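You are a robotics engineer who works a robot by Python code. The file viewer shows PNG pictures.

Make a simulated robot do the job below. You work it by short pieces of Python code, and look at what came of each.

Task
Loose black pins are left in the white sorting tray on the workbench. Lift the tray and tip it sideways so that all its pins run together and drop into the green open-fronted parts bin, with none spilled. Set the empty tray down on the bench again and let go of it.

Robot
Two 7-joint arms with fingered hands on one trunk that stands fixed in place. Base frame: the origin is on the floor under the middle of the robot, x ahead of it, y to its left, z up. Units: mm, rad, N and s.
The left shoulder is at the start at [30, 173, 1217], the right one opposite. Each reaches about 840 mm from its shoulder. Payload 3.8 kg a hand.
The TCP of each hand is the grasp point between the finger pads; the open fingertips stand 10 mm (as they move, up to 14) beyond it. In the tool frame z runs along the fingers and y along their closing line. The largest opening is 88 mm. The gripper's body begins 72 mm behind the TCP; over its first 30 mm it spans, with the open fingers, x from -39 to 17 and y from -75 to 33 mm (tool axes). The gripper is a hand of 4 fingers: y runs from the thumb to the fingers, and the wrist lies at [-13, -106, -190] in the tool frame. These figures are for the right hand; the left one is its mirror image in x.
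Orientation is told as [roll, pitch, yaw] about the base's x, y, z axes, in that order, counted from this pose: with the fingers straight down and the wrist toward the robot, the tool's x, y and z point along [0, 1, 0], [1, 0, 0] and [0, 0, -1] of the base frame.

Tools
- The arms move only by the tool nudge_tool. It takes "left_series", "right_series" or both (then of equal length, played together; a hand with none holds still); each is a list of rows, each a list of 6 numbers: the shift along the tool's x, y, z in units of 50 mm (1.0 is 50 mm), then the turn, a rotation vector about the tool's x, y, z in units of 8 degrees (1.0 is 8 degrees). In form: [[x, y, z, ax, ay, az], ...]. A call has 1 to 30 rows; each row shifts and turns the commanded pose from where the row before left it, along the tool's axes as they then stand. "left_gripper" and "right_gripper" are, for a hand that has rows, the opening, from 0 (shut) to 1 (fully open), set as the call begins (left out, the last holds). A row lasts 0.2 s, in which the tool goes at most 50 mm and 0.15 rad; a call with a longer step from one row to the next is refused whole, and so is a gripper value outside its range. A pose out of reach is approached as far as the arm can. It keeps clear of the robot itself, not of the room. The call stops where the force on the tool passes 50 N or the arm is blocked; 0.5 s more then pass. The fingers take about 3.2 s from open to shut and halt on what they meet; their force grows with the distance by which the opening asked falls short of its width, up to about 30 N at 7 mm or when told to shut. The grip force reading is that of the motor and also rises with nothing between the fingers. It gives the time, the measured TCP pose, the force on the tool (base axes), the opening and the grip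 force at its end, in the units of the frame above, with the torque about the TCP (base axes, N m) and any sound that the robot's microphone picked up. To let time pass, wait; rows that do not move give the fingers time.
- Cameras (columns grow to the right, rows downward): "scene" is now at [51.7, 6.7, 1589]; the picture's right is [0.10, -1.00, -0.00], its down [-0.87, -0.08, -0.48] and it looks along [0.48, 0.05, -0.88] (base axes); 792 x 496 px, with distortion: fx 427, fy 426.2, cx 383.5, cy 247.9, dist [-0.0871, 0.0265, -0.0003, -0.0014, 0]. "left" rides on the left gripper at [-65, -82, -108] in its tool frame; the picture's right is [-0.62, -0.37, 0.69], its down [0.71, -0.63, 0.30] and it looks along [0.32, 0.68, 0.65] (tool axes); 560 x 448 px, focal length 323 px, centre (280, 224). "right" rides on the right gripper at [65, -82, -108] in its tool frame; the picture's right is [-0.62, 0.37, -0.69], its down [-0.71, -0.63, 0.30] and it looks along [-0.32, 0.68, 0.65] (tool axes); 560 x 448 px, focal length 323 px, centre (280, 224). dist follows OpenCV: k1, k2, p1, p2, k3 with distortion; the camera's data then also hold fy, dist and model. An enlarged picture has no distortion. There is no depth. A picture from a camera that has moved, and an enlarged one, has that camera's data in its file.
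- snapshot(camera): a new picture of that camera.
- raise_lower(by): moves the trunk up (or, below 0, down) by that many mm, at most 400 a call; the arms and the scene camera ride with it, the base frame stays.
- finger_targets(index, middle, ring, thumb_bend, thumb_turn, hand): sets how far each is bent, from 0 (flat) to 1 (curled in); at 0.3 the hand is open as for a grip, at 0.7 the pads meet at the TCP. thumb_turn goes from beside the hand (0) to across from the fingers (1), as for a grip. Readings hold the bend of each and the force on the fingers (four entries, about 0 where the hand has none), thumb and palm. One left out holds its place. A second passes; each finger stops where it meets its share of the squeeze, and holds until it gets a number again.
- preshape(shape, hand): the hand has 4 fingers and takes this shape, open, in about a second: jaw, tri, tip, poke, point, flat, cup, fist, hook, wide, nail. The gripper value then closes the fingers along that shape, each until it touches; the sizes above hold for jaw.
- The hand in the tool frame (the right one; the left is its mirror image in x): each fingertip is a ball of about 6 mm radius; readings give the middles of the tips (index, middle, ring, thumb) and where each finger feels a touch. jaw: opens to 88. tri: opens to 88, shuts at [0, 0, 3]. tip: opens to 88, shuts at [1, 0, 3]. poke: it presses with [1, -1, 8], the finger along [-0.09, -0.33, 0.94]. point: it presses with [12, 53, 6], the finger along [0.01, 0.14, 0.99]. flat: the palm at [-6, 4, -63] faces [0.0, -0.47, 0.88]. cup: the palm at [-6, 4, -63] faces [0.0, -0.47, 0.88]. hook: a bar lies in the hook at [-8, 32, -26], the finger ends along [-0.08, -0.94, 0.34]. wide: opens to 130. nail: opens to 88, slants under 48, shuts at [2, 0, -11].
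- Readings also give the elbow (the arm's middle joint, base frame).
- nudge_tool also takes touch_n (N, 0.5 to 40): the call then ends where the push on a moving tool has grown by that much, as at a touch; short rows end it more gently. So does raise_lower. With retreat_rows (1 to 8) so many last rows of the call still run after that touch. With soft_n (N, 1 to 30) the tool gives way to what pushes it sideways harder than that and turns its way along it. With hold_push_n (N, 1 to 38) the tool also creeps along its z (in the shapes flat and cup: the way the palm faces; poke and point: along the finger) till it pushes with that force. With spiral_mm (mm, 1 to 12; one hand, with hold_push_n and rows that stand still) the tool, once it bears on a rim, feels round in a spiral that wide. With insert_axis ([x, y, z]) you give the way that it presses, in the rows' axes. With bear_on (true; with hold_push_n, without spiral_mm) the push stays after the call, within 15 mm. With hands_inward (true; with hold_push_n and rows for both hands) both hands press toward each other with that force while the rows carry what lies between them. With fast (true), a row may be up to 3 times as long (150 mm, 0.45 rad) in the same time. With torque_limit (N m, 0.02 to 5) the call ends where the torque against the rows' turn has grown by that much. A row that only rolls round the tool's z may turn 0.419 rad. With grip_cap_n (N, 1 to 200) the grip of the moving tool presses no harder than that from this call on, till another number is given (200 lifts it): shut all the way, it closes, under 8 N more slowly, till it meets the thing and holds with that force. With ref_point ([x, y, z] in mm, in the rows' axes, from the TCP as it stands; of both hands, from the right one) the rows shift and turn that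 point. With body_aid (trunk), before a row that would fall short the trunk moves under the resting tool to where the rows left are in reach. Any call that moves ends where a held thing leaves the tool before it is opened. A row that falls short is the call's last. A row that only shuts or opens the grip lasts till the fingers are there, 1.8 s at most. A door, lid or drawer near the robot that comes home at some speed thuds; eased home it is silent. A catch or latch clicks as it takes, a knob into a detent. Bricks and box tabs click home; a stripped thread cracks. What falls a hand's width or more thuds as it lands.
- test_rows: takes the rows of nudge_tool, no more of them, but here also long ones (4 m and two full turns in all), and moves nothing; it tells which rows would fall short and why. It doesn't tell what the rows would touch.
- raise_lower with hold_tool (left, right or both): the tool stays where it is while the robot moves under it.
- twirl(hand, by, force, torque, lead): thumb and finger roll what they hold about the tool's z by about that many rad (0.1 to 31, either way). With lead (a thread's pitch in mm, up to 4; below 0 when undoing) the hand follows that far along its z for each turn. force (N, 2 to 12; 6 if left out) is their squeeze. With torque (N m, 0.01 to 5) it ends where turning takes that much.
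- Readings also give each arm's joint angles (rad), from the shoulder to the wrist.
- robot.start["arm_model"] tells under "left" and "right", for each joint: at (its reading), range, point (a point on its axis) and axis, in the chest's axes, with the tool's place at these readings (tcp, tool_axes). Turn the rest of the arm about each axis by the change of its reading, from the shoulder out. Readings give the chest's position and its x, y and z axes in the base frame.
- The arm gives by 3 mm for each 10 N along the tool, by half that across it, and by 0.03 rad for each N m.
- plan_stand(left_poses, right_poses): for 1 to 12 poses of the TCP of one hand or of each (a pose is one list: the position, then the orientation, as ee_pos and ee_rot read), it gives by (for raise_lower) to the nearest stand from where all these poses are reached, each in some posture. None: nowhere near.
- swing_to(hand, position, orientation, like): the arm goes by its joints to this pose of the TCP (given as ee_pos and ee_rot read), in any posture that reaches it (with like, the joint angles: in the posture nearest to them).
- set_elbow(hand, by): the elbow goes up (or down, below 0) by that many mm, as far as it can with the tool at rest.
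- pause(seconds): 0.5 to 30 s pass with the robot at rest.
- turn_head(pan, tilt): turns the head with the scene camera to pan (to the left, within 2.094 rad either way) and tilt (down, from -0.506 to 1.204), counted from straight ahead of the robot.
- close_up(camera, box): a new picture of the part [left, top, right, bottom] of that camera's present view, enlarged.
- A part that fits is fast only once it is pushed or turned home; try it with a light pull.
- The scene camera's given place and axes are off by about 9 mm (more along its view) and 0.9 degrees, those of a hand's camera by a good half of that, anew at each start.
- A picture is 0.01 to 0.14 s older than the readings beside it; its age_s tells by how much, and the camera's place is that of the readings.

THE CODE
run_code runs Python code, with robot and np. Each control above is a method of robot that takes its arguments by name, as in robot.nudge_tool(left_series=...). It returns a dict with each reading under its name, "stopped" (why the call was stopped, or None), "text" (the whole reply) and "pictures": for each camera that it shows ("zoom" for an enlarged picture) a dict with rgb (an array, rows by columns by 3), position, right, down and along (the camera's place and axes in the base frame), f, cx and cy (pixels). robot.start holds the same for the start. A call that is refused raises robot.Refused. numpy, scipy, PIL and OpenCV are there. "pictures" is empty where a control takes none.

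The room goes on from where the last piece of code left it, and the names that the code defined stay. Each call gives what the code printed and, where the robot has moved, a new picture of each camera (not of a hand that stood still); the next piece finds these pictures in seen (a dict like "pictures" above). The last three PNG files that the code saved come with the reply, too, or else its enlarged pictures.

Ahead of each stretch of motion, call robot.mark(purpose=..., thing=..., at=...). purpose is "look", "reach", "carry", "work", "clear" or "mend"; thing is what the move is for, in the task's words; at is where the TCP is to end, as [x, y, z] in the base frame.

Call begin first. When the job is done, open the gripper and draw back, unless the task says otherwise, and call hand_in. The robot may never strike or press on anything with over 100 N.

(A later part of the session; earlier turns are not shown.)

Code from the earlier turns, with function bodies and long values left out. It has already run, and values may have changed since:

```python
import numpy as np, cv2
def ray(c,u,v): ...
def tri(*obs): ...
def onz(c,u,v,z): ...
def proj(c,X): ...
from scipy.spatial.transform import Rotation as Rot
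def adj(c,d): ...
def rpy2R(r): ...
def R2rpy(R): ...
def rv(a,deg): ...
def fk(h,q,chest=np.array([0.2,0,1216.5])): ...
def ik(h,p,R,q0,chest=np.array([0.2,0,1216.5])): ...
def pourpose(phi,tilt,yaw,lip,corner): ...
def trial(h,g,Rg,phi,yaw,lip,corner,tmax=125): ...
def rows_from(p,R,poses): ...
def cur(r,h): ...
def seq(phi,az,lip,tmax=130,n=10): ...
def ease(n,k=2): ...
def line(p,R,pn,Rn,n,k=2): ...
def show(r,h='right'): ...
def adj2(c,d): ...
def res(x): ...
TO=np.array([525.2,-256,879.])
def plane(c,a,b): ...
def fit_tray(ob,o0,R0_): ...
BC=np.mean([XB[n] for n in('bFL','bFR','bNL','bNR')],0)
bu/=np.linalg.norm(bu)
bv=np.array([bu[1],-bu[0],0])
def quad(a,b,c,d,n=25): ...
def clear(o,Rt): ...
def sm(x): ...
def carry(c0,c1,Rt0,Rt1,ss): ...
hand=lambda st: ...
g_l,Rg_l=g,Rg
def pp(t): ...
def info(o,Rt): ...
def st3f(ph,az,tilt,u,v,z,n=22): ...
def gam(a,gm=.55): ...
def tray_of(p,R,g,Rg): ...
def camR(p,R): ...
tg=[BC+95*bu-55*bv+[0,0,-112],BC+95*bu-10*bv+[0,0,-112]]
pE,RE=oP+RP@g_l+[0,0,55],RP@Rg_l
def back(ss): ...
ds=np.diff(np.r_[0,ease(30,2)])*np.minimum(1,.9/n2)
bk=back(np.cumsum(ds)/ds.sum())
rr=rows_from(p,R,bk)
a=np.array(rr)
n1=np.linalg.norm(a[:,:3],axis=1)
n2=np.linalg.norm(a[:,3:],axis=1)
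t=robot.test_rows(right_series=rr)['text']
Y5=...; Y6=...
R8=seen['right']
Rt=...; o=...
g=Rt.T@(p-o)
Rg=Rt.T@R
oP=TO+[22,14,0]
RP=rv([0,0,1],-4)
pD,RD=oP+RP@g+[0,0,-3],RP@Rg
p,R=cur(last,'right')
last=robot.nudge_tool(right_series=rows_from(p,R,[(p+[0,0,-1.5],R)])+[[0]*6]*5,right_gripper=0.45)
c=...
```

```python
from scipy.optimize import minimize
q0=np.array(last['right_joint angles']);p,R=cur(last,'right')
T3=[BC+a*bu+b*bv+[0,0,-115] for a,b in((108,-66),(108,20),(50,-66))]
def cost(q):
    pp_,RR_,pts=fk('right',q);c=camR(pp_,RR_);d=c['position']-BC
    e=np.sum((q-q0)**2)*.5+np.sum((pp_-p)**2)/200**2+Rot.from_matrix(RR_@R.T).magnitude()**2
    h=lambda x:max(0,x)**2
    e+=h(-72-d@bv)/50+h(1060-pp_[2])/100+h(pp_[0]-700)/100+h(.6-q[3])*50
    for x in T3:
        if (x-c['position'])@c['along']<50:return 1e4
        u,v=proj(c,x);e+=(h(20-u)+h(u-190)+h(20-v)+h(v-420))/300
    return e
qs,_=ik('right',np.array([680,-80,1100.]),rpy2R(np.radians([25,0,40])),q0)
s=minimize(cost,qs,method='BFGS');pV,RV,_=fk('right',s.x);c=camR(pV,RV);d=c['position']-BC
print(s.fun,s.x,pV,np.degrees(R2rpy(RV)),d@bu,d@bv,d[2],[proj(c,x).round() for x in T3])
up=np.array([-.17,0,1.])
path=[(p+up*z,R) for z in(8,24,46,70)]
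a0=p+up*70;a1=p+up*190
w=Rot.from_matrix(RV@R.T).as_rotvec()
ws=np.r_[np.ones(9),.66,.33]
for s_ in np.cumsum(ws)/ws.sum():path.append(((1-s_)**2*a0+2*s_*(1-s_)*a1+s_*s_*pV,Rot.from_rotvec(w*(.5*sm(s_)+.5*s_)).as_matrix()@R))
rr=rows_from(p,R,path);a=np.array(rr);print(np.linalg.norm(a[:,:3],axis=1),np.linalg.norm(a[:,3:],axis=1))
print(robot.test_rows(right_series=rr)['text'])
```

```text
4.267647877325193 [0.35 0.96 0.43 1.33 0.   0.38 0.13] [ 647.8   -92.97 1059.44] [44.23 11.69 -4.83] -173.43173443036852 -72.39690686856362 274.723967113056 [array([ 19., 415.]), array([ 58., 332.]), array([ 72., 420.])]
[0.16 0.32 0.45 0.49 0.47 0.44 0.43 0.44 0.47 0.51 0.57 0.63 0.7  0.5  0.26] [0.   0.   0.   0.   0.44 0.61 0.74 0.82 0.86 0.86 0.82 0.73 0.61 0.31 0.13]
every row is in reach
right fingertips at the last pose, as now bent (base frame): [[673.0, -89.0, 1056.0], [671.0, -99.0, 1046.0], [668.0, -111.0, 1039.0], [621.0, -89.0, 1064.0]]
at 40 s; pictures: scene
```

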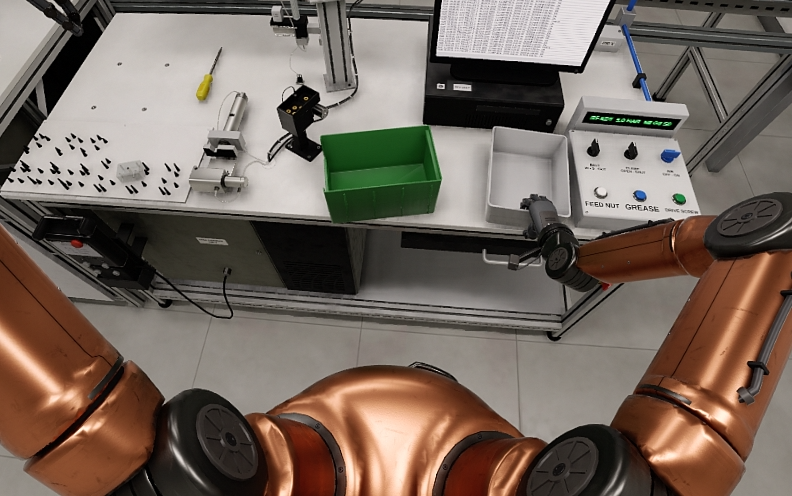

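```python
robot.mark(purpose='clear',thing='empty white sorting tray',at=pV.round().tolist())
last=robot.nudge_tool(right_series=rr);show(last);print(last['text'][-60:])
Y7=robot.close_up(camera='right',box=[0,290,190,448])['pictures']['zoom']
Y6=robot.close_up(camera='scene',box=[290,100,610,260])['pictures']['zoom']
```

```text
stopped None t 43.3 chest [0.6, 0.7, 1216.9]
right_ee_pos [647.2, -93.1, 1061.0]
right_ee_rot [0.774, 0.205, -0.08]
right_contact_force [-0.2, -0.1, -0.2]
right_torque [-0.01, 0.0, 0.03]
right_opening 40.1
right_grip_force 0.1
right_shape jaw
right_bend [0.52, 0.52, 0.52, 0.5, 1.0]
right_finger forces [0.0, 0.0, 0.1, 0.1, 0.0, 0.0]
right_fingertips [[5.1, 26.2, 2.9], [-8.3, 25.9, 2.5], [-23.0, 26.3, -0.6], [0.3, -26.6, 1.8]]
right_joint angles [0.365, 0.962, 0.45, 1.337, -0.03, 0.38, 0.15]
right_elbow [301.8, -308.3, 1337.7]
right joints allow a turn about the tool's z of [1.222, -1.222]
0002], [0.0004, 0.0002, 1.0]]
head pan, tilt: [0.096, 1.065]
at 43 s; pictures: scene, right, 082_zoom.png, 083_zoom.png
```

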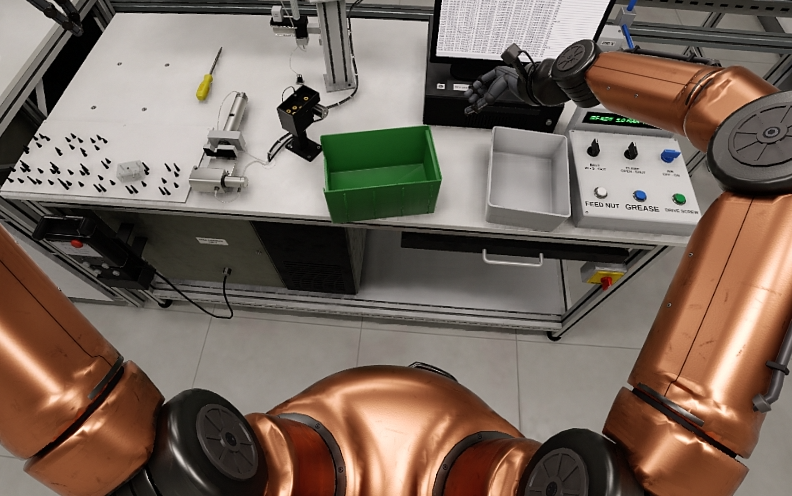

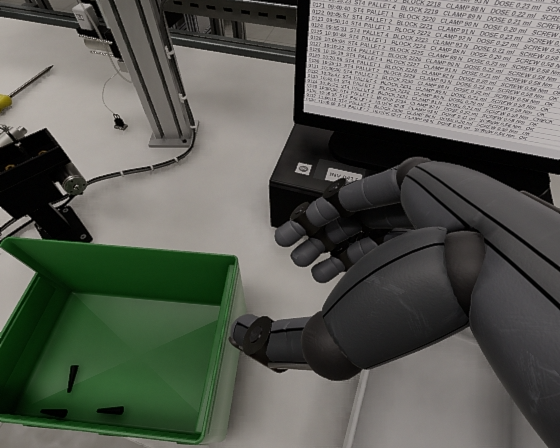

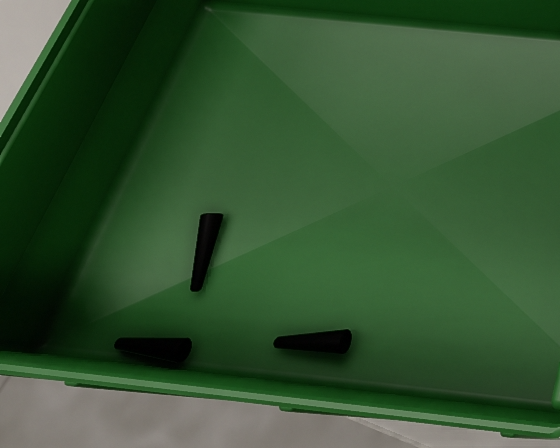

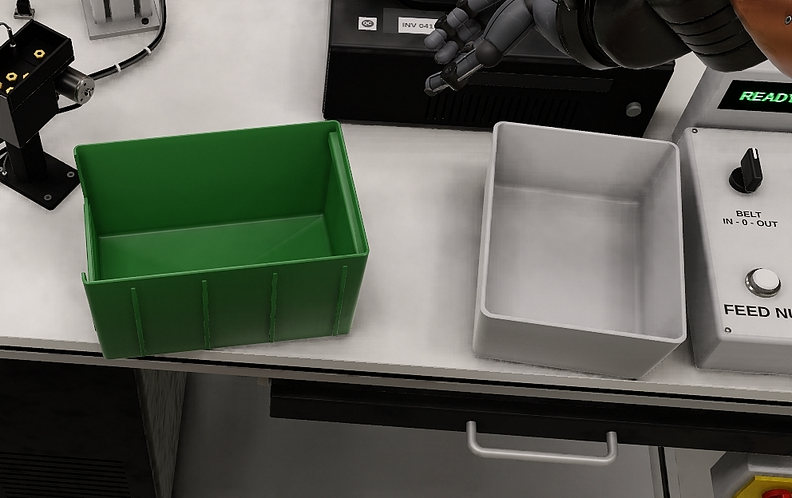

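Request:
hand_in()

```text
Handed in.
```

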